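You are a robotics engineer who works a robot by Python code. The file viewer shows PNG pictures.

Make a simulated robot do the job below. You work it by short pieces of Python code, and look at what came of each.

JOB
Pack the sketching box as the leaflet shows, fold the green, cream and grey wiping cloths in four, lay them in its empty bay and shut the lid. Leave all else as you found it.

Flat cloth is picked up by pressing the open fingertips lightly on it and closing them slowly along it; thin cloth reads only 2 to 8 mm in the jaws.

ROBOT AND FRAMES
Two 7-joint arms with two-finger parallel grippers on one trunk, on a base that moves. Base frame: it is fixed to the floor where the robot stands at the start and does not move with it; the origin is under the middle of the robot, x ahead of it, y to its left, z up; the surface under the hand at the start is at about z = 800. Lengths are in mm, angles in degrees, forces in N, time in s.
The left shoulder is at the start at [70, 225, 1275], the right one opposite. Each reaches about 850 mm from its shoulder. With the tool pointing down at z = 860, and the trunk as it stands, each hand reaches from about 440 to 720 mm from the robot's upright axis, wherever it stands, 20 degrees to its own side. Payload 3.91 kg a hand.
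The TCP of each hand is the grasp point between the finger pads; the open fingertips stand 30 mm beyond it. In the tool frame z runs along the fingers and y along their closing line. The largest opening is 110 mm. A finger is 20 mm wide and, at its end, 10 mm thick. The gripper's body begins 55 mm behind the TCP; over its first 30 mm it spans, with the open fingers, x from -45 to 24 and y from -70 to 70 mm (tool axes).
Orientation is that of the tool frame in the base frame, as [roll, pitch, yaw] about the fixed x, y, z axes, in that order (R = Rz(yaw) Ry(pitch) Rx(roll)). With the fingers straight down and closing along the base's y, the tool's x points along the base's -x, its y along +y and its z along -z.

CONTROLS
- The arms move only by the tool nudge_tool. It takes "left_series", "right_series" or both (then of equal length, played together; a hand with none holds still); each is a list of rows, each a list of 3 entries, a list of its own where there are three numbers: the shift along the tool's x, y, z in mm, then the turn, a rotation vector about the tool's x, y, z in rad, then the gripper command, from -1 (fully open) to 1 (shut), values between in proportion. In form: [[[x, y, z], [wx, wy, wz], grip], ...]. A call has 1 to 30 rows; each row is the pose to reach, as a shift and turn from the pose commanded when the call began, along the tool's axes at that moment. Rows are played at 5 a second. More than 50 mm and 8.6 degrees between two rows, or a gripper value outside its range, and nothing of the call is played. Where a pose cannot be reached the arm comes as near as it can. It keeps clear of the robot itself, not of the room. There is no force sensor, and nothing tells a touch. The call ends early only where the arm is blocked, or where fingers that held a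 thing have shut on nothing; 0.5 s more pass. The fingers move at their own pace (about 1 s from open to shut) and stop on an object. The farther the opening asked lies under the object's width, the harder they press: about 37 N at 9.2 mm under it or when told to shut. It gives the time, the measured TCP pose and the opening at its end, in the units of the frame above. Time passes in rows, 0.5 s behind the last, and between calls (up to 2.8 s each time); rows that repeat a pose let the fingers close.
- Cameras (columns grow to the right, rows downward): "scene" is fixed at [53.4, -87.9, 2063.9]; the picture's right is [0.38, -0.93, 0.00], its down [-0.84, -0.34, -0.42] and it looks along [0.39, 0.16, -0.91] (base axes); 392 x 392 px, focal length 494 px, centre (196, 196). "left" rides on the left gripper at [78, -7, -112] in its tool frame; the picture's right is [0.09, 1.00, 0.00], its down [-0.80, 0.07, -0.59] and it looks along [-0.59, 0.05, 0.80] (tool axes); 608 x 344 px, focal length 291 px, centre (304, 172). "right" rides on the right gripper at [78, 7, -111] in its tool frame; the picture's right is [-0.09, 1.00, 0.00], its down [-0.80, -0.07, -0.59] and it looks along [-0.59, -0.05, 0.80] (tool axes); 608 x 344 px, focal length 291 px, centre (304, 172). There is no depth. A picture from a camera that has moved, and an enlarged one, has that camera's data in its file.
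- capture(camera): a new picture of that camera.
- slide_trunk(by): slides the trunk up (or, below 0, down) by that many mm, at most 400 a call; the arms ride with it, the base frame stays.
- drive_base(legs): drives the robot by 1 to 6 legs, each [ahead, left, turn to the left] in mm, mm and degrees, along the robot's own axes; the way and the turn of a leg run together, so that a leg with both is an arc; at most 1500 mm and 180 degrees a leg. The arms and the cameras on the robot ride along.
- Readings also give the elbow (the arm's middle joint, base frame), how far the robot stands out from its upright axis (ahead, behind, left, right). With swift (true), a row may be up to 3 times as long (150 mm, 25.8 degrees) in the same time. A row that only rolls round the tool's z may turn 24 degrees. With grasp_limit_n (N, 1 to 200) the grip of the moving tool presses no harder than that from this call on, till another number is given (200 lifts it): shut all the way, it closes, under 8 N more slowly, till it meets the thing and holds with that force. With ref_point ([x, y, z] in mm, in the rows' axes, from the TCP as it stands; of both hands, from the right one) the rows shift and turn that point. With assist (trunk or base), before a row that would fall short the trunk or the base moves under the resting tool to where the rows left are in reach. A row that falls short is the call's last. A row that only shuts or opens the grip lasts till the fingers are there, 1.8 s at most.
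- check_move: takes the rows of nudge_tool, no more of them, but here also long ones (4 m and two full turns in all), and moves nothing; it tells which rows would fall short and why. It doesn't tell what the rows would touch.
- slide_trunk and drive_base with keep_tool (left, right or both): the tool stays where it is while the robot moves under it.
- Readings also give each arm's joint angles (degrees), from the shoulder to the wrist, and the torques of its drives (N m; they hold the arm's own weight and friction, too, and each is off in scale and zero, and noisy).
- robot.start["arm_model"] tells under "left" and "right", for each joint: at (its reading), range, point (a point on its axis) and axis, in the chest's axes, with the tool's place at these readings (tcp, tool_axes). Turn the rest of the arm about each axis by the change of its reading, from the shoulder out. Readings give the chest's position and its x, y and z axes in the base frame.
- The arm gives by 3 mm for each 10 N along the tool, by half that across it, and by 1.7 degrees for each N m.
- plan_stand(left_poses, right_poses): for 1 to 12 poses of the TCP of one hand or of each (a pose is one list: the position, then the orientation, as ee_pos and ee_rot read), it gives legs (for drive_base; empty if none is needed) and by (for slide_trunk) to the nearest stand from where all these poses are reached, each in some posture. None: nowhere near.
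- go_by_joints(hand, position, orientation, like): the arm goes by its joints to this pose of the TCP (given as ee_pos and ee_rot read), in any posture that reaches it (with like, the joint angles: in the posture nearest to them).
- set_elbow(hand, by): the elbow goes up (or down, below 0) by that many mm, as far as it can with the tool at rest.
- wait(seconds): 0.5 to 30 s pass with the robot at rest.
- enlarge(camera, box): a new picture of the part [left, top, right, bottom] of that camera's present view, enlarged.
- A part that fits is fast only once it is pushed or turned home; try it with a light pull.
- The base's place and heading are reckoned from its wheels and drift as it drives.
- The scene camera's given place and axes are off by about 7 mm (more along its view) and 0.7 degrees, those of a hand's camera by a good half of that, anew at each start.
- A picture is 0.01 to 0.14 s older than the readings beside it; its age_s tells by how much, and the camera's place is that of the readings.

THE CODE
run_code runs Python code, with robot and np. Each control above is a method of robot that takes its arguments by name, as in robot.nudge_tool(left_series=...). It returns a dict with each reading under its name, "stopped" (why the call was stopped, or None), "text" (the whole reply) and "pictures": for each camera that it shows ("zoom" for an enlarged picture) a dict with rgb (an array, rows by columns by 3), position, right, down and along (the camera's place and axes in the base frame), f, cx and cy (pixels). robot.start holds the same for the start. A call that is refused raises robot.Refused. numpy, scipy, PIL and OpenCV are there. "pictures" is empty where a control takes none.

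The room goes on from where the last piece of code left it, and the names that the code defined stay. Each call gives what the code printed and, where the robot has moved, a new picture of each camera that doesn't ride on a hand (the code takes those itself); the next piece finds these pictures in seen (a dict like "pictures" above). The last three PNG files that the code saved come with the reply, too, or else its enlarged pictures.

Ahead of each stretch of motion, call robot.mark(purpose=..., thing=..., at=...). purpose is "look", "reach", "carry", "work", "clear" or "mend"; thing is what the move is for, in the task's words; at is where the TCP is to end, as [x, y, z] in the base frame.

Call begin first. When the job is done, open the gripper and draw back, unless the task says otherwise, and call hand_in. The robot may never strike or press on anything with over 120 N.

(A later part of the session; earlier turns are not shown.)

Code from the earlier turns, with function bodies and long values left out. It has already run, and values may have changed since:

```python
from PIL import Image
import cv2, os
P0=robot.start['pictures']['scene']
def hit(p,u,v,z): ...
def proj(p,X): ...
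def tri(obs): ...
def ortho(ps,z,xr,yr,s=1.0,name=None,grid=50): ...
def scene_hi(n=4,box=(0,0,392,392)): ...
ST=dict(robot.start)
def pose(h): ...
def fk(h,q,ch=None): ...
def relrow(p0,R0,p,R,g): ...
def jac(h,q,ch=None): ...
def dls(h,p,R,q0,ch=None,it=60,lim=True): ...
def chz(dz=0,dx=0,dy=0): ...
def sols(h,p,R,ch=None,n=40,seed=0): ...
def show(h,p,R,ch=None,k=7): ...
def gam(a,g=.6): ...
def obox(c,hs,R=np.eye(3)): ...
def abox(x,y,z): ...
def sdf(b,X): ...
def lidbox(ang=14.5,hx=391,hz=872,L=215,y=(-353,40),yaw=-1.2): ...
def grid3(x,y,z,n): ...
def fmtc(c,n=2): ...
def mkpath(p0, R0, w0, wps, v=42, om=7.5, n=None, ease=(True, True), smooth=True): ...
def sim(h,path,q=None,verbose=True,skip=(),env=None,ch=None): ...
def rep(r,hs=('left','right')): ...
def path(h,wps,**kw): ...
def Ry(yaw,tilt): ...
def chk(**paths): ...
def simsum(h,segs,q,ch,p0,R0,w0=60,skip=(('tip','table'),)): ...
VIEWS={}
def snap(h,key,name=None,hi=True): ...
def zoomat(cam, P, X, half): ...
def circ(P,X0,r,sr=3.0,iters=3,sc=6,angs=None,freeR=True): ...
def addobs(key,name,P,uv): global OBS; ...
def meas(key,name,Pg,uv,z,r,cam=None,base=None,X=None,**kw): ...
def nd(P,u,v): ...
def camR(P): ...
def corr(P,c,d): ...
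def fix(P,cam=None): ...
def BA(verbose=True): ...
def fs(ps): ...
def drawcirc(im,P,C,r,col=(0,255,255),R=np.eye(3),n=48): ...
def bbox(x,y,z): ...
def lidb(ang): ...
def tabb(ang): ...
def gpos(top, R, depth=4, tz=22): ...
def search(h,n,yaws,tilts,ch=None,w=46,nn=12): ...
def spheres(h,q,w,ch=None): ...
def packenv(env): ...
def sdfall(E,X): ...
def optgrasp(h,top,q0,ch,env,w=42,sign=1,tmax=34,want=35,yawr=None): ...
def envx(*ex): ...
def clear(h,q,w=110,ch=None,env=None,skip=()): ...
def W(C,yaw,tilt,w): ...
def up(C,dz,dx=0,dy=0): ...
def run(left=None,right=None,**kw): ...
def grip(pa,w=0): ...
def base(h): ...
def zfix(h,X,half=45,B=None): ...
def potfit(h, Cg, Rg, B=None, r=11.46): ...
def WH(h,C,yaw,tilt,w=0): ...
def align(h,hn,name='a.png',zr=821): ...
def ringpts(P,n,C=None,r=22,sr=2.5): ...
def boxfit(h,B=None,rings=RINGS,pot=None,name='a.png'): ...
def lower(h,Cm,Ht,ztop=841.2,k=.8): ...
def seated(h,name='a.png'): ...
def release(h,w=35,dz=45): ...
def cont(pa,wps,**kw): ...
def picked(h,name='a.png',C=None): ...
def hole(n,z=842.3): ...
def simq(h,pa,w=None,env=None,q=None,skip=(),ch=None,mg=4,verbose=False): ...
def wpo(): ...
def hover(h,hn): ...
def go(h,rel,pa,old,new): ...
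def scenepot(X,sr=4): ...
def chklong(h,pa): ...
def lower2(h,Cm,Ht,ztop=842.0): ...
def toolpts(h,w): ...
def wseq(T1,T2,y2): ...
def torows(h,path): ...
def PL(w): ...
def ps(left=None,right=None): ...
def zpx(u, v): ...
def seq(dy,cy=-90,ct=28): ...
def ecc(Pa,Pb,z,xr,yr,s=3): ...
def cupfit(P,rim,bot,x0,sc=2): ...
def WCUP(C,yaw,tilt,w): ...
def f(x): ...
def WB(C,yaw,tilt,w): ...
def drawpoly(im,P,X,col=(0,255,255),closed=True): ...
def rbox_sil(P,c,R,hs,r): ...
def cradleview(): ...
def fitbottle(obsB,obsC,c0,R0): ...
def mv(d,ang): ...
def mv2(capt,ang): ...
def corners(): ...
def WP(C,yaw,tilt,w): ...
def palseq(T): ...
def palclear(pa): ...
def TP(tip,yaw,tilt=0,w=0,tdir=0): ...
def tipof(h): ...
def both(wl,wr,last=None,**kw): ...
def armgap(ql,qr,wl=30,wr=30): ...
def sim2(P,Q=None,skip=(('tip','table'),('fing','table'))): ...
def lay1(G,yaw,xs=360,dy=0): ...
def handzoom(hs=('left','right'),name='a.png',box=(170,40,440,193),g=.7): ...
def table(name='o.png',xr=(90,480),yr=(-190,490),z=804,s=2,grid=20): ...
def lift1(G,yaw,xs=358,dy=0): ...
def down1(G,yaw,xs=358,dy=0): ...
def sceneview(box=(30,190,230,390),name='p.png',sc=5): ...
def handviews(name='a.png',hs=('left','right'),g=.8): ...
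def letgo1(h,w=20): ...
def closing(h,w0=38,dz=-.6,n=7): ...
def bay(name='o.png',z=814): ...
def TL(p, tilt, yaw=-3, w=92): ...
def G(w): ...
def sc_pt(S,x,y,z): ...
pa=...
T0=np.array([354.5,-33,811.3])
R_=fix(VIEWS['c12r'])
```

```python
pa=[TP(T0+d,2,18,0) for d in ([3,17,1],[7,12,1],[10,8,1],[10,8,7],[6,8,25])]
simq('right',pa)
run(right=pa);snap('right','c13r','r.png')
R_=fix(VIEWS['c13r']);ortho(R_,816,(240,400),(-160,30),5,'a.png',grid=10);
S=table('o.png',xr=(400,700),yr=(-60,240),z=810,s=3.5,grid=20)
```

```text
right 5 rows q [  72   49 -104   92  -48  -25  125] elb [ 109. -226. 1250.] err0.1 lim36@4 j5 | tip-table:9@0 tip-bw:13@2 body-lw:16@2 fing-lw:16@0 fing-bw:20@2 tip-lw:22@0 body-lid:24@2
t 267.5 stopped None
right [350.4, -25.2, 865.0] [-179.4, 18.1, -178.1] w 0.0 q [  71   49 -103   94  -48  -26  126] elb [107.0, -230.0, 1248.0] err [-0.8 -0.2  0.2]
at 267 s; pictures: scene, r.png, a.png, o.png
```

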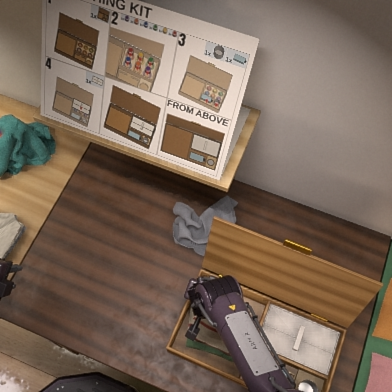

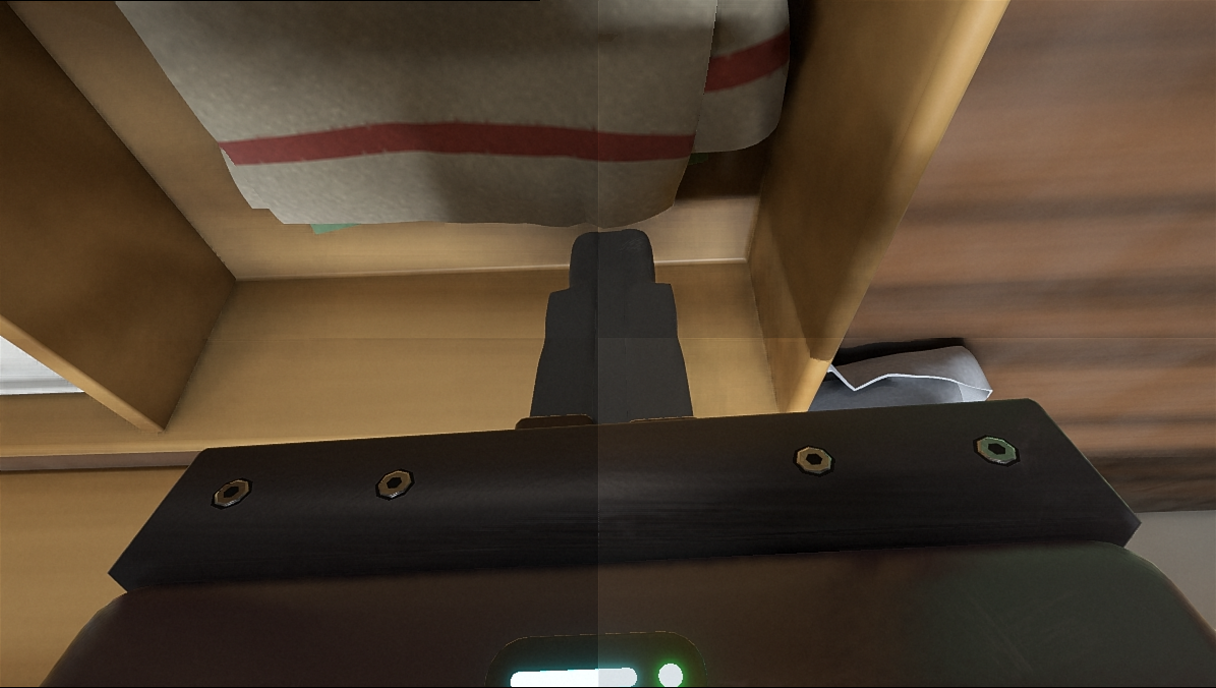

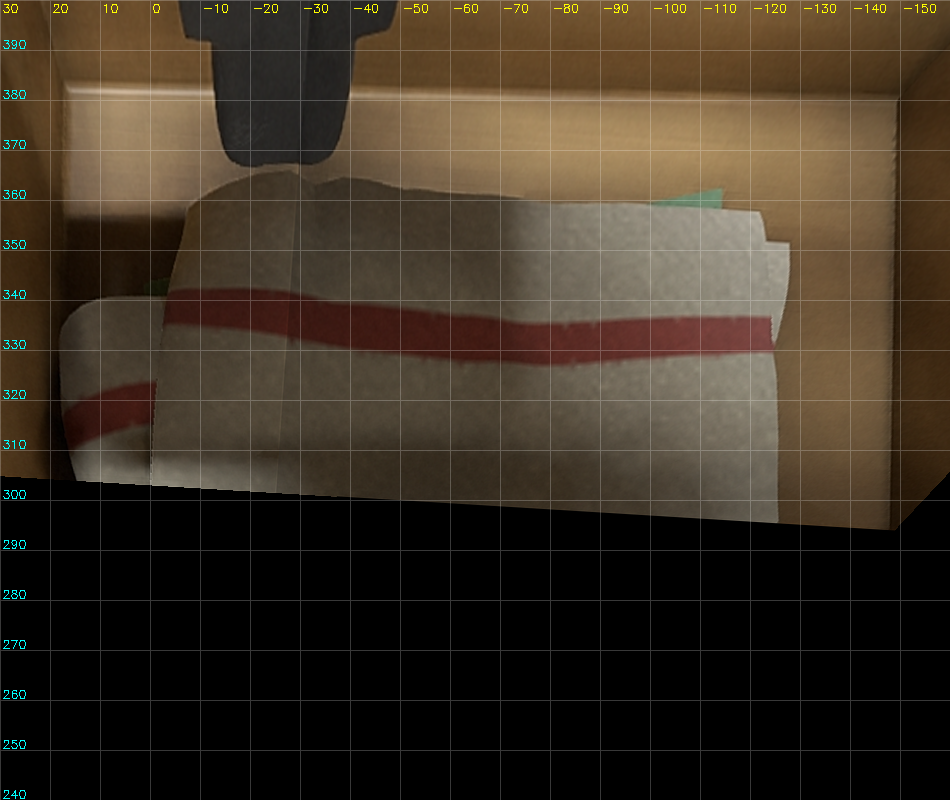

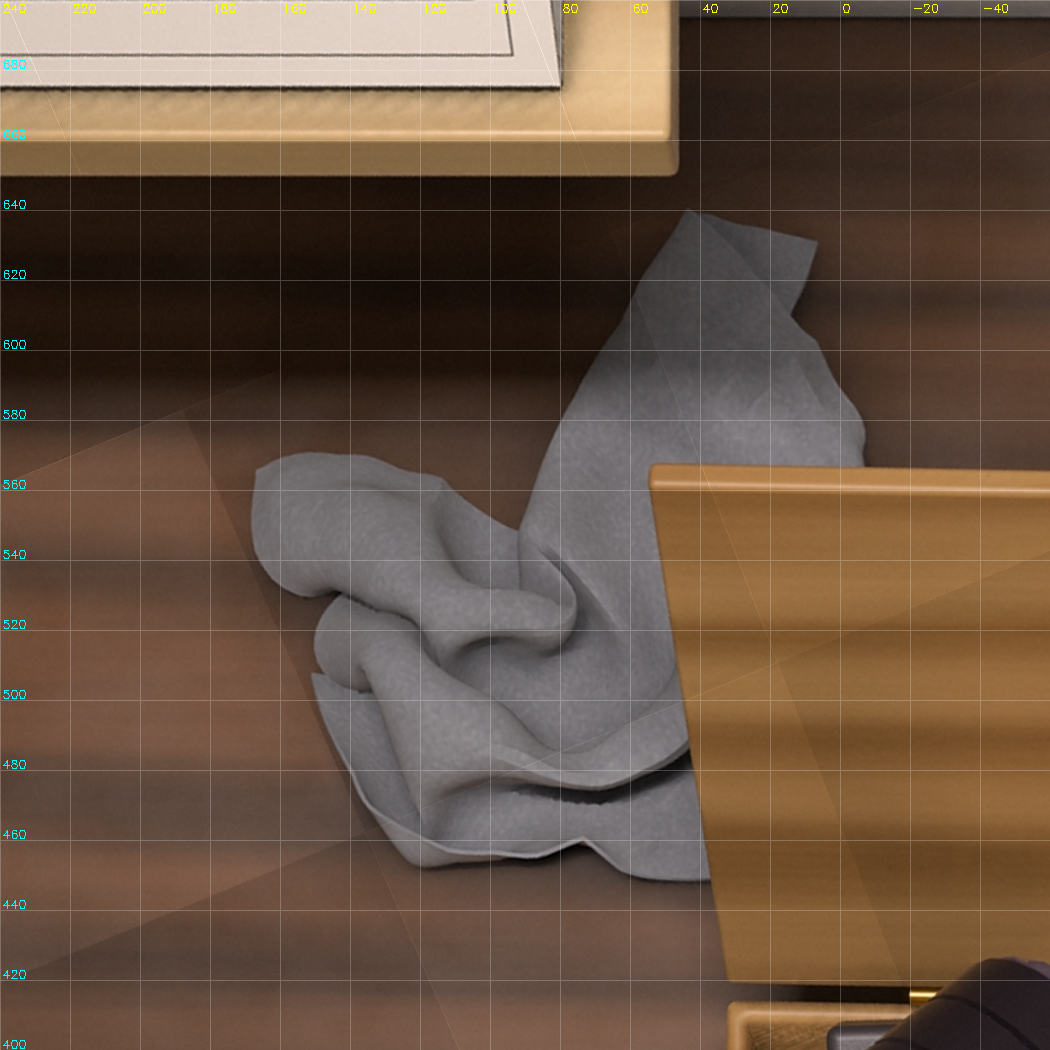

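```python
Xg=np.array([520,70,812.])
out=[]
for k,P in VIEWS.items():
    try:
        Pf=fix(P,P.get('hand'))
        uv=proj(Pf,np.array([[460,10,805],[460,130,815],[560,160,815],[630,30,805],[520,70,815.]]));h_,w_=P['rgb'].shape[:2]
        dep=(Xg-np.array(Pf['position']))@np.array(Pf['along'])
        ins=((uv[:,0]>0)&(uv[:,0]<w_)&(uv[:,1]>0)&(uv[:,1]<h_*0.6))
        if dep>0 and ins.sum()>=2: print(k,P.get('hand'),np.round(Pf['position']),round(dep),ins.astype(int),uv[-1].round(),P['rgb'].shape)
    except Exception as e: print(k,'err',e)
```

```text
L0 left [ 294.  -64. 1042.] 327 [1 1 0 0 0] [1008.  555.] (860, 1520, 3)
L1 left [306. 165. 993.] 273 [1 1 1 1 1] [371. 279.] (688, 1216, 3)
R3 right [ 615. -189.  964.] 259 [1 1 1 0 1] [211. 274.] (688, 1216, 3)
L2 left [ 238.   63. 1015.] 347 [1 1 1 1 1] [612. 327.] (688, 1216, 3)
L3 left [385. 151. 962.] 193 [0 0 1 1 1] [459.  84.] (688, 1216, 3)
L5 left [ 102.  422. 1041.] 467 [1 1 1 0 1] [154. 371.] (688, 1216, 3)
tmp right [ 188. -146.  954.] 357 [1 0 0 1 1] [245. 394.] (688, 1216, 3)
L6 left [ 298.  393. 1007.] 308 [0 1 0 0 1] [ 17. 404.] (688, 1216, 3)
c4r right [128. 110. 927.] 245 [0 1 1 0 0] [ -13. -144.] (688, 1216, 3)
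c9r right [ 197. -141. 1015.] 354 [1 0 0 1 1] [189. 393.] (688, 1216, 3)
c10r right [240. -30. 935.] 296 [1 1 0 0 0] [829. 465.] (688, 1216, 3)
c13r right [244. -22. 946.] 299 [1 1 0 0 0] [814. 441.] (688, 1216, 3)
at 267 s; pictures: none, as the robot has not moved
```

```python
def cropv(k,pts,name,sc=3,mg=40,g=0.7):
    P=VIEWS[k];Pf=fix(P,P.get('hand'));uv=proj(Pf,np.array(pts,float));h_,w_=P['rgb'].shape[:2]
    a=np.clip(uv.min(0)-mg,0,[w_,h_]).astype(int);b=np.clip(uv.max(0)+mg,0,[w_,h_]).astype(int)
    im=P['rgb'][a[1]:b[1],a[0]:b[0]];sc=min(sc,1300/im.shape[1],1000/im.shape[0])
    im=cv2.resize(im,None,fx=sc,fy=sc,interpolation=cv2.INTER_CUBIC);im=(255*(im/255.)**g).astype(np.uint8);Image.fromarray(im).save(name);print(k,a,b,sc)
GP=[[445,-10,802],[445,150,802],[570,175,825],[645,50,802],[640,-10,802],[540,-30,802]]
cropv('L1',GP,'a.png');cropv('L2',GP,'b.png',4);cropv('R3',GP,'c.png')
```

```text
L1 [69 56] [627 428] 2.3297491039426523
L2 [413 170] [819 443] 3.2019704433497536
R3 [0 0] [507 392] 2.5510204081632653
at 267 s; pictures: a.png, b.png, c.png
```

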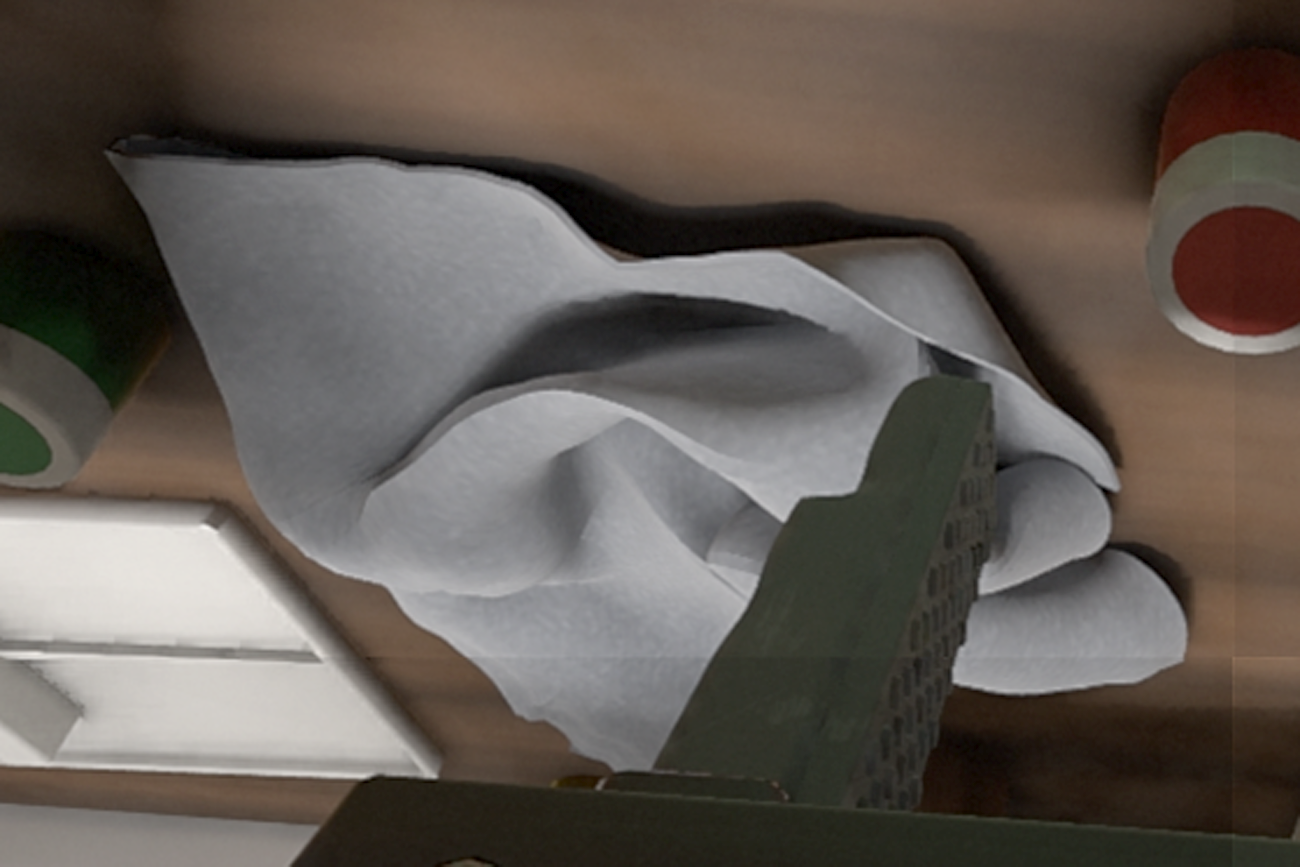

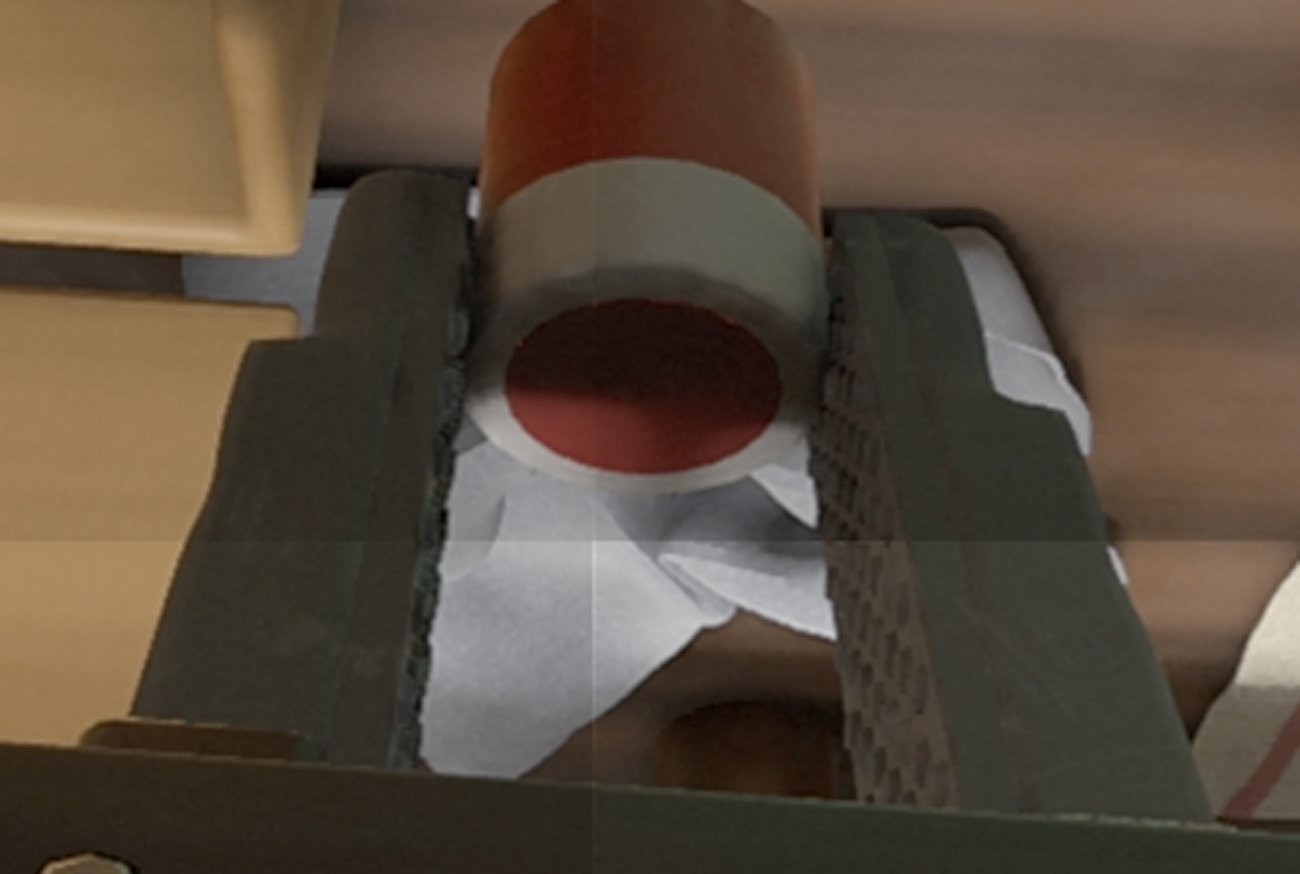

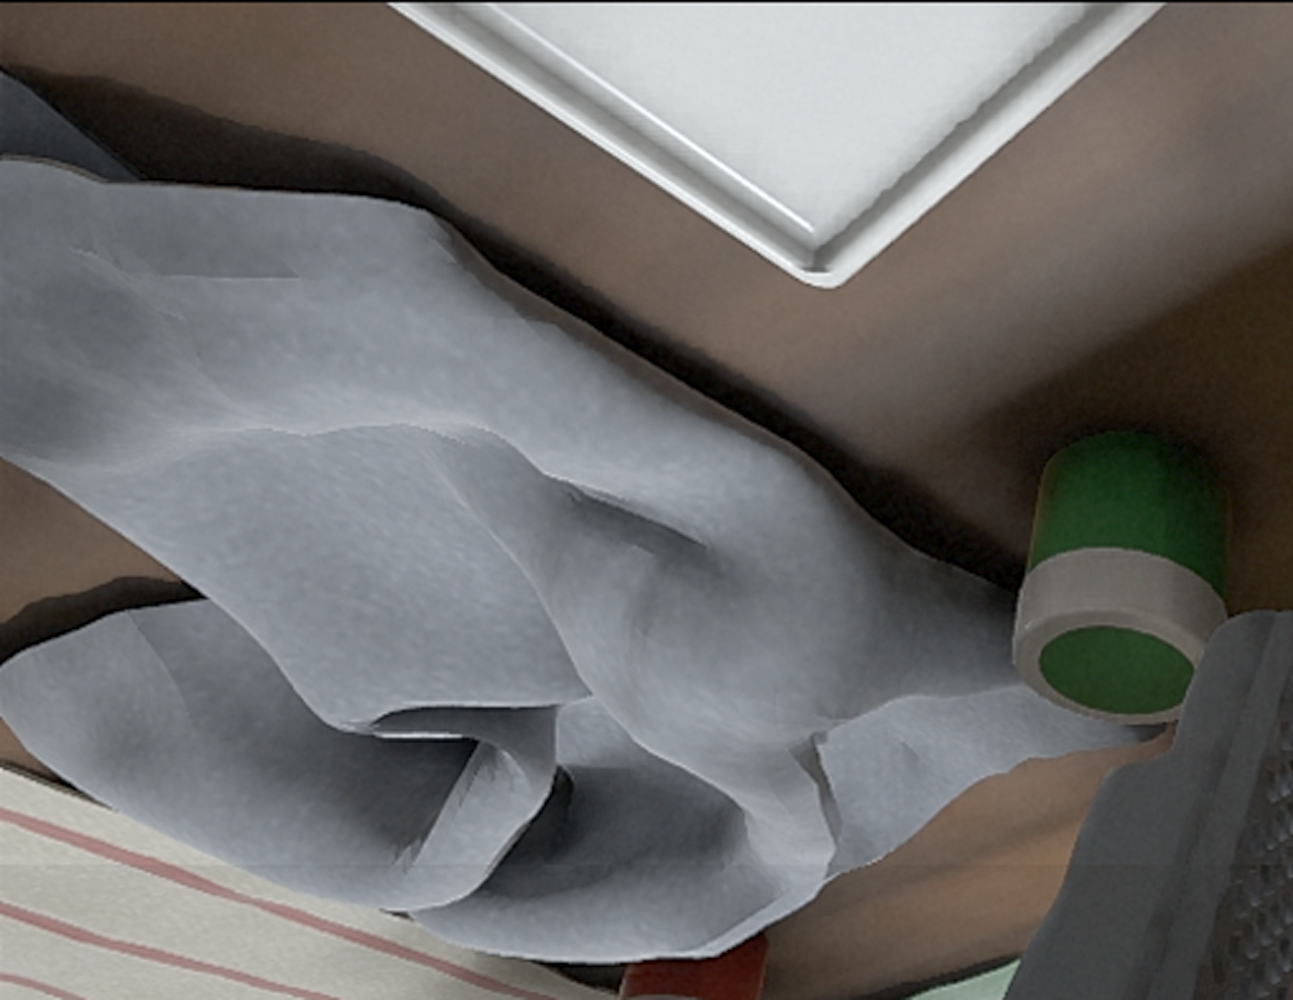

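```python
AP=[[450,100,802],[455,150,802],[520,170,802],[520,110,840],[470,140,835]]
ims=[]
for k in ['c0r','c3r','c4r','c13r','L1','L5','L6','c3l','c4l']:
    P=VIEWS[k];Pf=fix(P,P.get('hand'));c=proj(Pf,np.array([490,140,815.]));print(k,np.round(Pf['position']),c.round())
S=fs(scene_hi(3,(165,195,215,255)))
sceneview((168,196,218,256),'p.png',sc=16)
cropv('c0r',AP,'a.png',5,30);cropv('c4r',AP,'b.png',7,30)
```

```text
c0r [ 255.   62. 1040.] [ 64. 208.]
c3r [ 321.  111. 1058.] [357.  24.]
c4r [128. 110. 927.] [114.  43.]
c13r [244. -22. 946.] [982. 407.]
L1 [306. 165. 993.] [521. 247.]
L5 [ 102.  422. 1041.] [224. 356.]
L6 [ 298.  393. 1007.] [106. 358.]
c3l [ 317.  426. 1061.] [731. 449.]
c4l [122. 426. 927.] [890. 436.]
c0r [ 0 58] [205 292] 4.273504273504273
c4r [0 0] [218 128] 5.963302752293578
at 267 s; pictures: p.png, a.png, b.png
```

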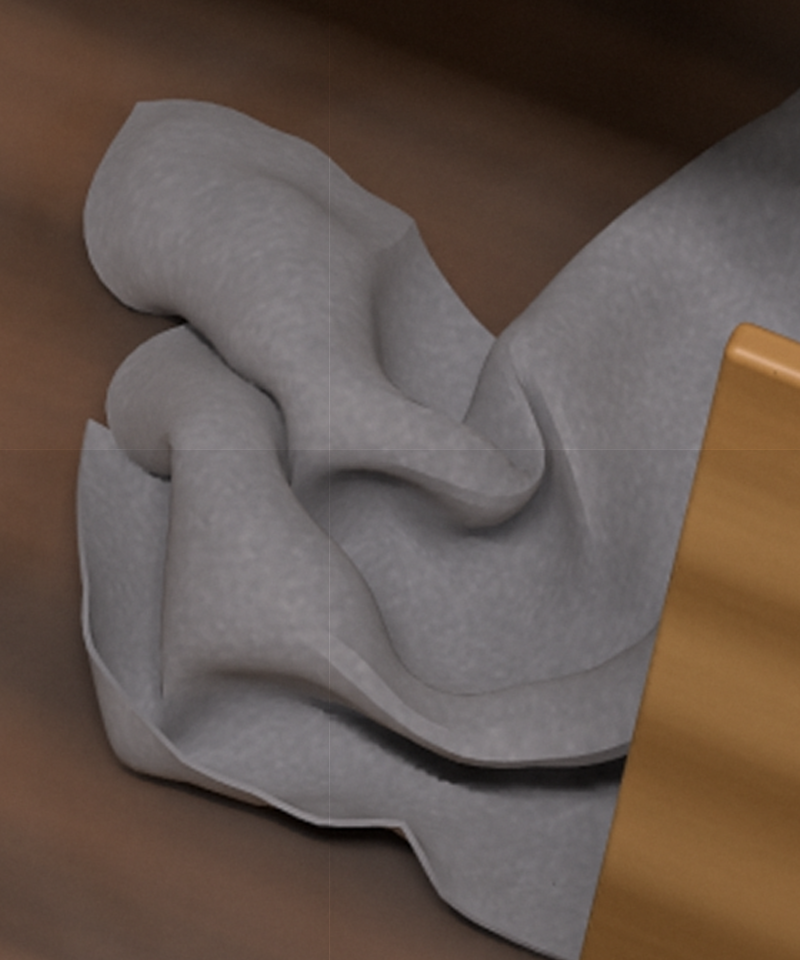

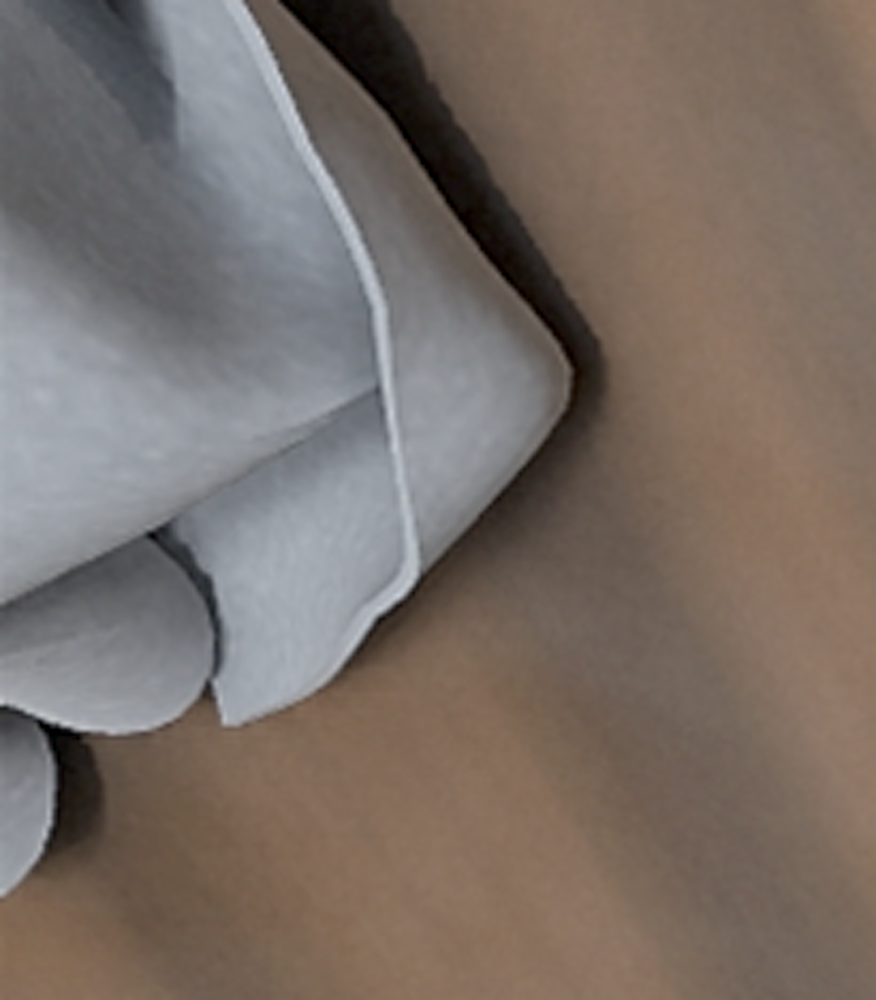

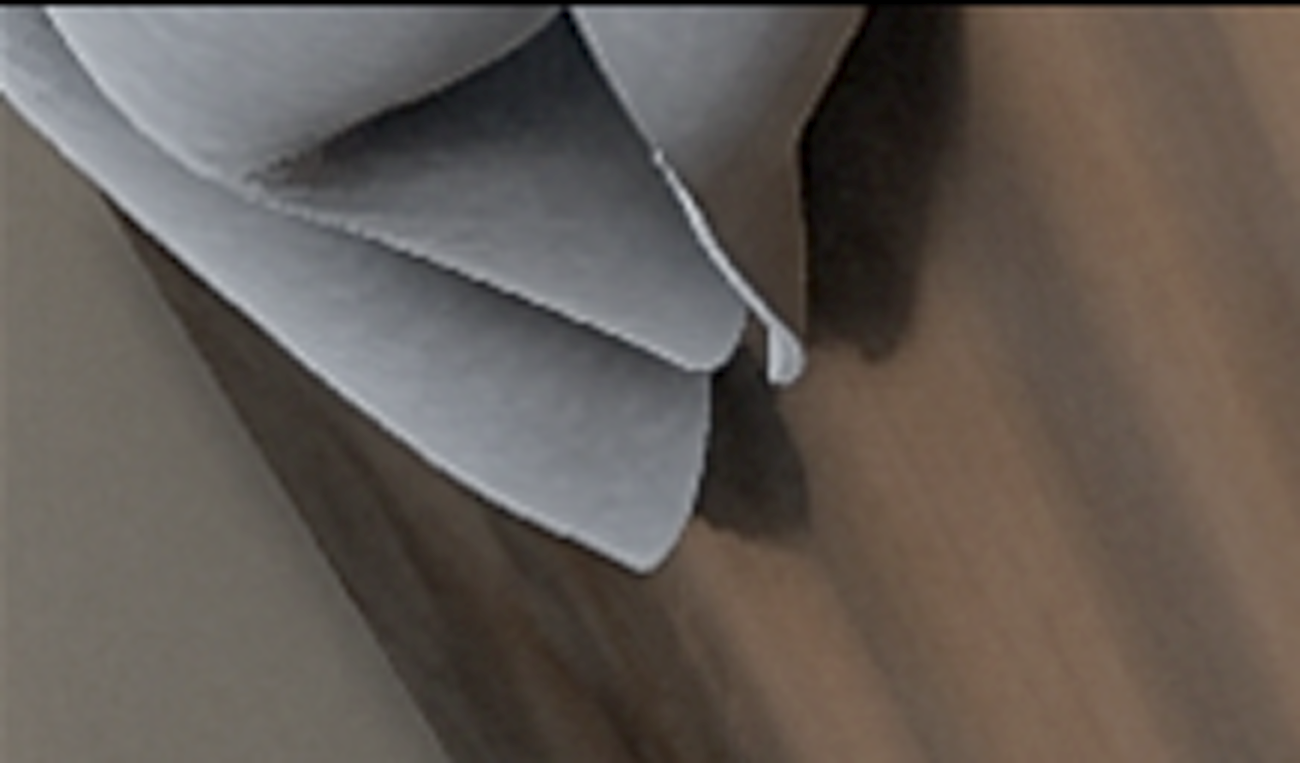

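```python
Sf=fix(P0,'scene');V1=fix(VIEWS['c0r']);V2=fix(VIEWS['c4r']);V3=fix(VIEWS['L1'],'left')
sp=lambda u,v:(168+u/16,196+v/16);a1=lambda u,v:(u/4.2735,58+v/4.2735);a2=lambda u,v:(u/5.9633,v/5.9633);a3=lambda u,v:(69+u/2.32975,56+v/2.32975)
for n,obs in dict(A=[(Sf,*sp(90,420)),(V1,*a1(222,725)),(V2,*a2(772,385)),(V3,*a3(1118,490))],
  kink=[(Sf,*sp(88,645)),(V1,*a1(415,580)),(V2,*a2(660,155))],
  foot=[(Sf,*sp(130,770)),(V1,*a1(570,375)),(V3,*a3(945,240))],
  notch=[(Sf,*sp(400,825)),(V3,*a3(620,262))],
  lobe2=[(Sf,*sp(138,102)),(V2,*a2(648,572)),(V3,*a3(1185,660))],
  lobe1=[(Sf,*sp(112,385)),(V1,*a1(130,735)),(V2,*a2(715,372))]).items():
    X,e=tri(obs);print(n,X.round(1),np.round(e,1))
print('F',hit(V3,*a3(108,152),808).round(1))
print({k:ST[k] for k in ST if 'joint angles' in k or 'ee_pos' in k})
```

```text
A [508.7 151.3 807.3] [0.3 0.6 0.2 0.5]
kink [466.4 132.6 820.5] [0.3 0.8 1. ]
foot [454.3 120.9 804.6] [0.9 0.6 0.8]
notch [457.2  72.1 816.2] [1.2 1.2]
lobe2 [566.8 168.8 806.5] [1.4 1.8 0.4]
lobe1 [515.7 150.1 809.2] [0.5 0.9 0.6]
F [451.2  -8.5 808. ]
{'left_ee_pos': [186.9, 432.6, 922.6], 'left_joint angles': [-34.6, 10.3, 4.5, 133.7, -29.8, -71.3, -54.9], 'right_ee_pos': [350.4, -25.2, 865.0], 'right_joint angles': [71.2, 49.4, -103.3, 93.6, -48.2, -25.6, 125.7]}
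at 267 s; pictures: none, as the robot has not moved
```

```python
E=envx() if False else None
GA=np.array([495.,146,803.])
for yaw in (24,-156):
  for tilt,td in ((15,24),(25,24),(35,24)):
    g=TP(GA,yaw,tilt,24,td)
    print('---',yaw,tilt)
    pa=path('left',[TP([350,260,900],(yaw-90)/2,tilt,24,td),TP(GA+[-25,-10,50],yaw,tilt,24,td),g],v=40,om=8)
    simq('left',pa,skip=(('tip','table'),('fing','table'),('tip','grey'),('fing','grey')))
    chklong('left',pa)
```

```text
--- 24 15
left 18 rows q [ 52 -19 -31  17 -10 -66  71] elb [ 139.  329. 1162.] err61.2 lim4@13 j2 | body-lid:27@14 w6-shelf:41@14 body-grey:46@17 w6-lid:51@14 roll-lid:54@14 w6-leaf:60@14 roll-grey:71@17
["left hand would fall short: row 8, 9, 10, 11, 12, 13, 14, 15, 16, 17, 18 (row 8: the arm would meet the robot's body; short by 26.0 mm and 7.0 degrees; no clear posture reaches the last pose from here; it does with the base 71.0 mm ahead and -71.0 to the left; with assist the robot looks for a place from which the rows are in reach)"]
--- 24 25
left 17 rows q [ 50 -19 -47  20  -6 -63  78] elb [ 130.  325. 1151.] err42.3 lim4@13 j2 | body-lid:16@14 body-grey:32@16 roll-lid:45@14 w6-lid:48@14 roll-grey:63@16 cam-lid:64@14 cam-lw:66@14
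["left hand would fall short: row 15, 16, 17 (row 15: the arm would meet the robot's body; short by 17.0 mm and 4.0 degrees; the last pose is in reach with the trunk moved by -200.0 mm; with assist the robot looks for a place from which the rows are in reach)"]
--- 24 35
left 17 rows q [ 49 -19 -63  21  -1 -60  86] elb [ 122.  322. 1143.] err32.8 lim4@13 j2 | body-lid:12@14 body-grey:20@16 roll-lid:38@14 cam-lw:40@15 w6-lid:52@14 body-bw:54@13 body-lw:54@13
["left hand would fall short: row 15, 16, 17 (row 15: the arm would meet the robot's body; short by 8.0 mm and 2.0 degrees; the last pose is in reach with the trunk moved by -150.0 mm; with assist the robot looks for a place from which the rows are in reach)"]
--- -156 15
left 14 rows q [  51  -19  -28   19   -7  -69 -112] elb [ 137.  330. 1158.] err75.0 lim4@11 j2 | body-lid:23@10 w6-shelf:39@10 body-grey:46@13 w6-leaf:58@10 w6-lid:58@11 roll-lid:59@10 roll-grey:74@13
["left hand would fall short: row 12, 13, 14 (row 12: the arm would meet the robot's body; short by 32.0 mm and 5.0 degrees; the last pose is in reach with the trunk moved by -150.0 mm; with assist the robot looks for a place from which the rows are in reach)"]
--- -156 25
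left 14 rows q [  50  -19  -47   20   -6  -63 -102] elb [ 129.  325. 1151.] err43.3 lim4@11 j2 | body-lid:13@11 body-grey:28@13 roll-lid:45@11 w6-lid:48@11 body-lw:54@11 body-bw:54@11 roll-grey:63@13
["left hand would fall short: row 12, 13, 14 (row 12: the arm would meet the robot's body; short by 13.0 mm and 2.0 degrees; the last pose is in reach with the trunk moved by -200.0 mm; with assist the robot looks for a place from which the rows are in reach)"]
--- -156 35
left 14 rows q [ 49 -19 -63  21  -2 -60 -93] elb [ 122.  322. 1143.] err30.5 lim4@12 j2 | body-lid:9@11 body-grey:20@13 roll-lid:37@11 body-bw:39@11 body-lw:39@11 w6-lid:41@11 body-table:48@13
["left hand would fall short: row 12, 13, 14 (row 12: the arm would meet the robot's body; short by 6.0 mm and 1.0 degrees; the last pose is in reach with the trunk moved by -150.0 mm; with assist the robot looks for a place from which the rows are in reach)"]
at 267 s; pictures: scene
```

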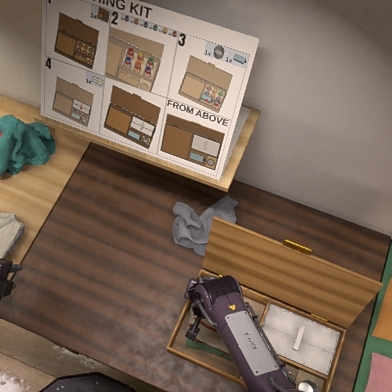

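```python
for yaw in (24,204):
  for tilt,td in ((15,24),(22,24),(30,24)):
    g=TP(GA,yaw,tilt,24,td)
    print('---',yaw,tilt)
    ym=2+(yaw-2)*.3
    pa=path('right',[TP([345,-25,890],2,18,0),TP([335,60,915],ym,18,10),TP([390,140,900],yaw*.9,tilt,24,td),TP(GA+[-25,-6,50],yaw,tilt,24,td),g],v=40,om=8)
    simq('right',pa,skip=(('tip','table'),('fing','table'),('tip','grey'),('fing','grey')))
    chklong('right',pa)
```

```text
--- 24 15
right 12 rows q [  69   -2 -107   25  -49    3   98] elb [ 186.   14. 1209.] err0.0 lim18@4 j5 | w5-shelf:17@9 tip-bw:22@0 fing-lw:28@0 body-lid:29@9 tip-lw:31@0 w5-lid:31@10 fing-bw:34@0
['every row is in reach']
--- 24 22
right 12 rows q [  69   10 -105   44  -41   -6  101] elb [ 186.  -43. 1208.] err0.1 lim19@3 j5 | body-lid:21@9 w5-lid:22@11 tip-bw:22@0 fing-lw:28@0 tip-lw:31@0 body-grey:33@11 fing-bw:33@0
['every row is in reach']
--- 24 30
right 12 rows q [  67   17 -105   55  -30  -13  101] elb [ 177.  -81. 1203.] err0.0 lim19@3 j5 | body-lid:15@9 tip-bw:22@0 body-grey:25@11 w5-lid:25@11 fing-lw:28@0 tip-lw:31@0 fing-bw:34@0
['every row is in reach']
--- 204 15
right 30 rows q [  77   -3 -138   35  -34   19  -54] elb [ 197.   16. 1240.] err0.1 lim9@29 j3 | body-lid:20@27 tip-bw:23@0 fing-lw:28@0 w5-shelf:30@28 tip-lw:31@0 w6-lid:32@28 body-grey:33@29
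['every row is in reach']
--- 204 22
right 30 rows q [  80    3 -137   48  -27    8  -52] elb [ 202.  -17. 1254.] err0.0 lim10@29 j3 | body-lid:16@27 tip-bw:23@0 body-grey:25@29 w6-lid:26@29 fing-lw:28@0 tip-lw:31@0 fing-bw:34@0
['every row is in reach']
--- 204 30
right 30 rows q [  81    7 -140   57  -17   -2  -49] elb [ 202.  -39. 1261.] err0.0 lim7@29 j3 | body-lid:10@28 body-grey:15@29 tip-bw:23@0 w6-lid:25@29 fing-lw:28@0 tip-lw:31@0 fing-bw:34@0
['every row is in reach']
at 267 s; pictures: scene
```

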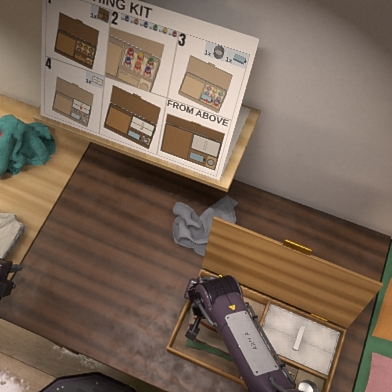

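```python
GA=np.array([482.,142,804.5])
for tilt,td in ((17,5),(20,5),(24,5)):
    hov=TP(GA+[-8,0,42],24,tilt,20,td);g=TP(GA,24,tilt,20,td)
    pa=path('right',[TP([345,-25,885],2,18,0),TP([325,40,915],8,18,10),TP([345,125,905],18,tilt,20,td),TP([425,150,870],24,tilt,20,td),hov],v=40,om=8)
    simq('right',pa+[g],skip=(('tip','table'),('fing','table'),('tip','grey'),('fing','grey')),verbose=(tilt==20))
```

```text
right 12 rows q [  70    4 -106   40  -49   -9  103] elb [ 190.  -17. 1214.] err0.0 lim17@5 j5 | tip-bw:22@0 fing-lw:28@0 w5-shelf:29@10 tip-lw:31@0 fing-bw:34@0 tip-lid:37@0 body-lid:41@10
0 [346 -25 885] q [  73   51 -102   96  -51  -25  127] e0 elb [ 103 -234 1257] tip-bw:22 fing-lw:28 tip-lw:31
1 [333 -23 919] q [  76   54 -101  103  -56  -26  130] e0 elb [  94 -245 1271] tip-lw:35 tip-bw:43 fing-lw:50
2 [321   8 937] q [  78   51 -100  107  -61  -27  135] e0 elb [ 107 -235 1275] tip-lw:36 fing-lw:61 tip-bw:64
3 [316  44 943] q [  78   46 -100  107  -65  -29  139] e0 elb [ 127 -214 1272] tip-lw:44 fing-lw:69 tip-bw:72
4 [320  81 941] q [  78   39 -100  105  -65  -30  139] e0 elb [ 148 -188 1267] tip-lw:56 fing-lw:74 body-lid:78
5 [331 117 935] q [  78   33 -100  100  -65  -30  136] e0 elb [ 165 -159 1262] body-lid:74 tip-lw:80 fing-lw:90
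6 [358 138 923] q [  77   27 -101   92  -62  -29  130] e0 elb [ 177 -132 1257] body-lid:70 tip-lw:95 tip-bw:98
7 [391 147 909] q [  77   22 -102   81  -59  -25  123] e0 elb [ 185 -109 1252] body-lid:63 w5-shelf:95 fing-lid:97
8 [426 149 893] q [  76   18 -103   71  -55  -22  116] e0 elb [ 191  -86 1246] body-lid:50 w5-shelf:68 w6-shelf:83
9 [451 145 881] q [  75   14 -104   62  -53  -18  111] e0 elb [ 193  -69 1240] body-lid:45 w5-shelf:49 w5-leaf:65
10 [464 141 875] q [  74   13 -104   57  -52  -16  109] e0 elb [ 194  -60 1237] w5-shelf:40 body-lid:40 w5-leaf:57
11 [472 141 833] q [  70    7 -106   45  -46  -13  105] e0 elb [ 189  -33 1213] body-lid:41 body-grey:41 w5-lid:47
right 12 rows q [  70    7 -106   45  -46  -13  105] elb [ 189.  -33. 1213.] err0.0 lim19@4 j5 | tip-bw:22@0 fing-lw:28@0 tip-lw:31@0 fing-bw:34@0 tip-lid:37@0 w5-shelf:40@10 body-lid:40@10
right 12 rows q [  70   11 -107   52  -42  -18  106] elb [ 187.  -50. 1212.] err0.1 lim19@3 j5 | tip-bw:22@0 fing-lw:28@0 tip-lw:31@0 fing-bw:34@0 tip-lid:37@0 body-lid:39@11 body-grey:40@11
at 267 s; pictures: none, as the robot has not moved
```

```python
tilt,td=20,5
hov=TP(GA+[-8,0,36],24,tilt,20,td)
pa=path('right',[TP([345,-25,885],2,18,0),TP([325,40,915],8,18,10),TP([345,125,905],18,tilt,20,td),TP([425,150,870],24,tilt,20,td),hov],v=40,om=8)
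r=chk(right=pa);assert 'every row' in r['text']
robot.mark(purpose='reach',thing='grey wiping cloth',at=[472,141,833])
run(right=pa);snap('right','g1r','r.png');bay()
```

```text
['every row is in reach']
t 270.8 stopped None
right [463.3, 141.5, 869.0] [-173.0, 19.1, -154.8] w 19.1 q [  75   13 -106   58  -51  -16  110] elb [195.0, -63.0, 1236.0] err [-0.5  0.4  0.3]
at 271 s; pictures: scene, r.png, o.png
```

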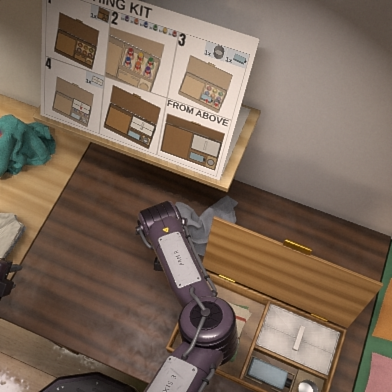

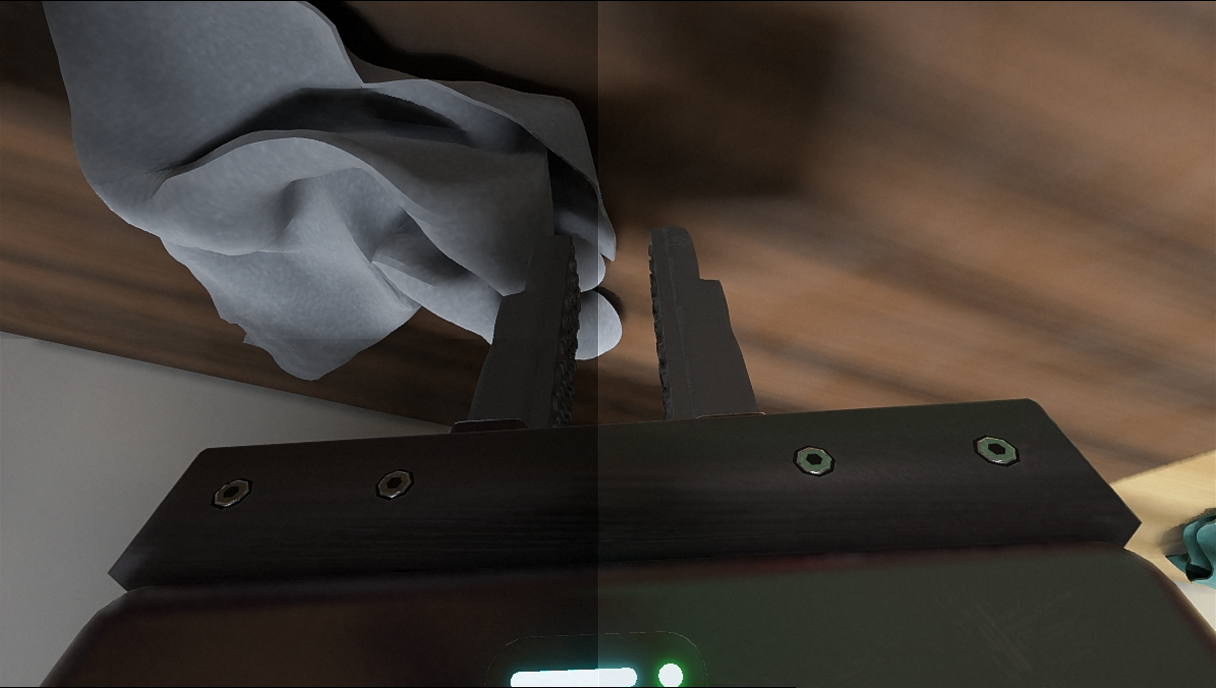

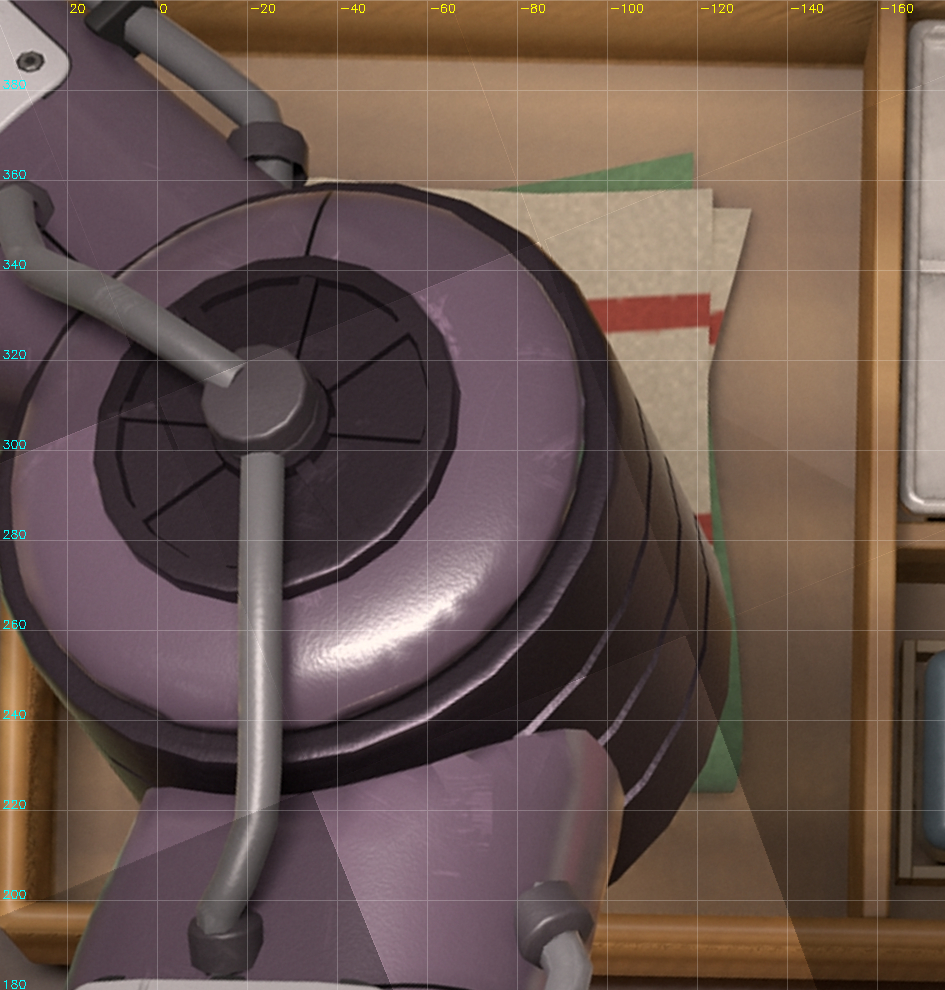

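```python
def handcrop(h,box,name,g=0.6,polys=(),pts=()):
    r=robot.enlarge(camera=h,box=list(box));Z=dict(r['pictures']['zoom']);Z['hand']=h
    im=Z['rgb'];k=min(1100/im.shape[1],950/im.shape[0]);im=cv2.resize(im,None,fx=k,fy=k,interpolation=cv2.INTER_CUBIC);im=(255*(im/255.)**g).astype(np.uint8).copy()
    Pf=fix(snap(h,'tmp',hi=False),h);s=im.shape[1]/(box[2]-box[0])
    f=lambda X:((proj(Pf,np.array(X,float))-np.array(box[:2]))*s).round().astype(np.int32)
    for p in polys: cv2.polylines(im,[f(p)],True,(255,255,0),1)
    for p in pts: cv2.circle(im,tuple(int(a) for a in f(p)),4,(255,0,0),1)
    Image.fromarray(im).save(name);print('scale',s,im.shape);return Pf,s
def feet(T):
    p,R,w=T;out=[]
    for sg in(-1,1): out.append([p+R@np.array([x,sg*y,30]) for x,y in((-10,w/2),(10,w/2),(10,w/2+10),(-10,w/2+10))])
    return out
g=TP(GA,24,20,20,5)
handcrop('right',(230,35,350,155),'a.png',polys=feet(g),pts=[[508.7,151.3,807.3],[466.4,132.6,820.5],[515.7,150.1,809.2]]);
print(np.round(feet(g),1))
```

```text
scale 9.166666666666666 (622, 1100, 3)
[[[494.4 136.9 808.8]
  [477.3 128.8 802.4]
  [481.2 119.7 803.5]
  [498.3 127.7 810. ]]

 [[486.7 155.2 806.6]
  [469.6 147.1 800.2]
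  [465.7 156.3 799. ]
  [482.8 164.3 805.5]]]
at 271 s; pictures: a.png
```

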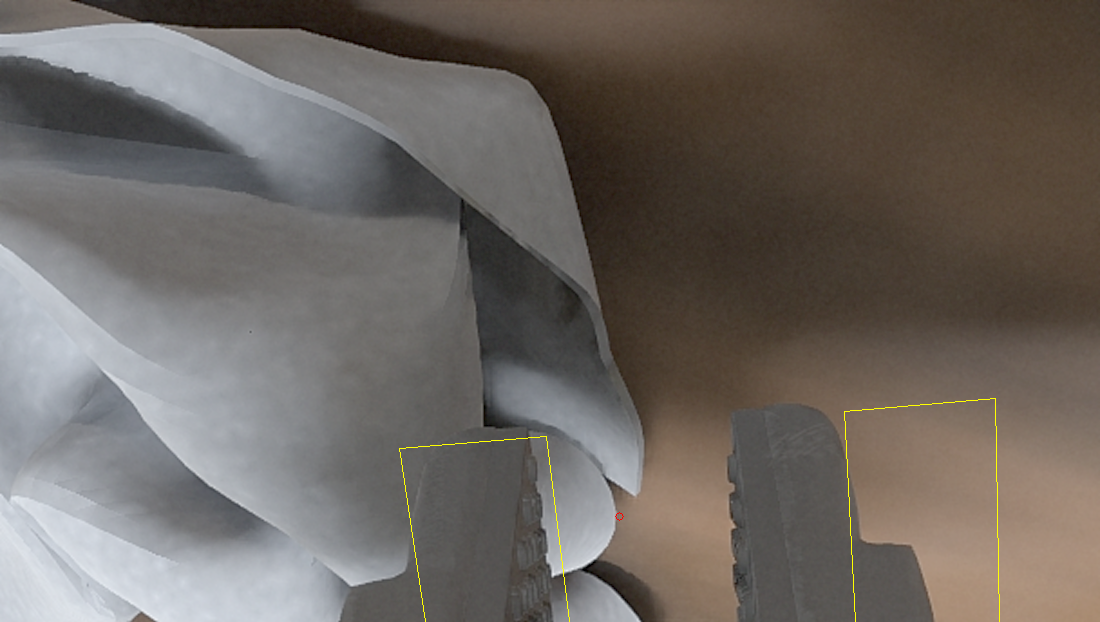

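```python
def handcrop(h,box,name,g=0.6,polys=(),pts=(),k=2,key=None):
    r=robot.enlarge(camera=h,box=list(box));Z=dict(r['pictures']['zoom']);Z['hand']=h;Z['pose']=pose(h)
    Pf=fix(Z,h);im=cv2.resize(Z['rgb'],None,fx=k,fy=k,interpolation=cv2.INTER_CUBIC);im=(255*(im/255.)**g).astype(np.uint8).copy()
    Pf.update(rgb=im.copy(),f=Pf['f']*k,cx=Pf['cx']*k,cy=Pf['cy']*k)
    f=lambda X:proj(Pf,np.array(X,float)).round().astype(np.int32)
    for p in polys: cv2.polylines(im,[f(p)],True,(255,255,0),1)
    for p in pts: cv2.circle(im,tuple(int(a) for a in f(p)),4,(255,0,0),1)
    Image.fromarray(im).save(name);return Pf
Zg=handcrop('right',(200,40,377,140),'a.png',polys=feet(g),pts=[[508.7,151.3,807.3],[466.4,132.6,820.5],[515.7,150.1,809.2]]);
```

```text
at 271 s; pictures: a.png
```

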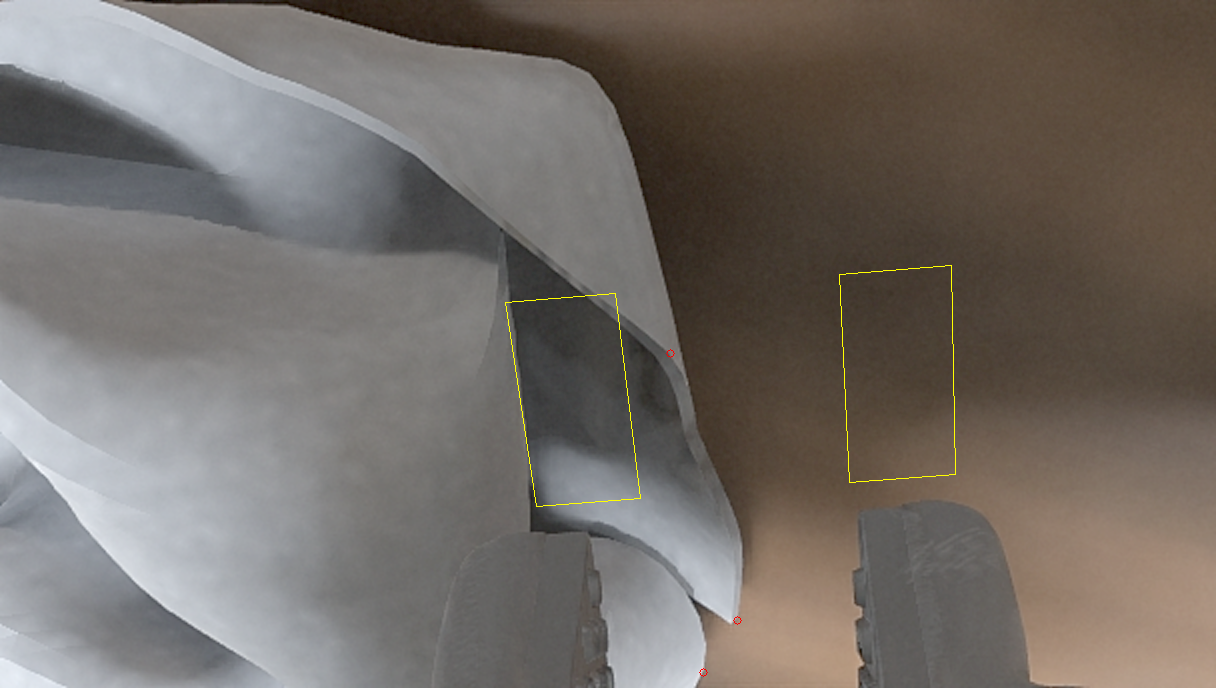

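```python
GA=np.array([483.,141.7,805.])
pa=[TP(GA+[-5,1,22],24,20,20,5),TP(GA+[-2,.3,8],24,20,20,5),TP(GA,24,20,20,5)]
run(right=pa)
Zg=handcrop('right',(200,50,412,170),'a.png')
```

```text
t 271.8 stopped None
right [472.7, 141.3, 833.4] [-173.0, 19.0, -154.7] w 19.1 q [  71    8 -107   48  -47  -14  106] elb [191.0, -39.0, 1215.0] err [-0.1  0.5  0.2]
at 272 s; pictures: scene, a.png
```

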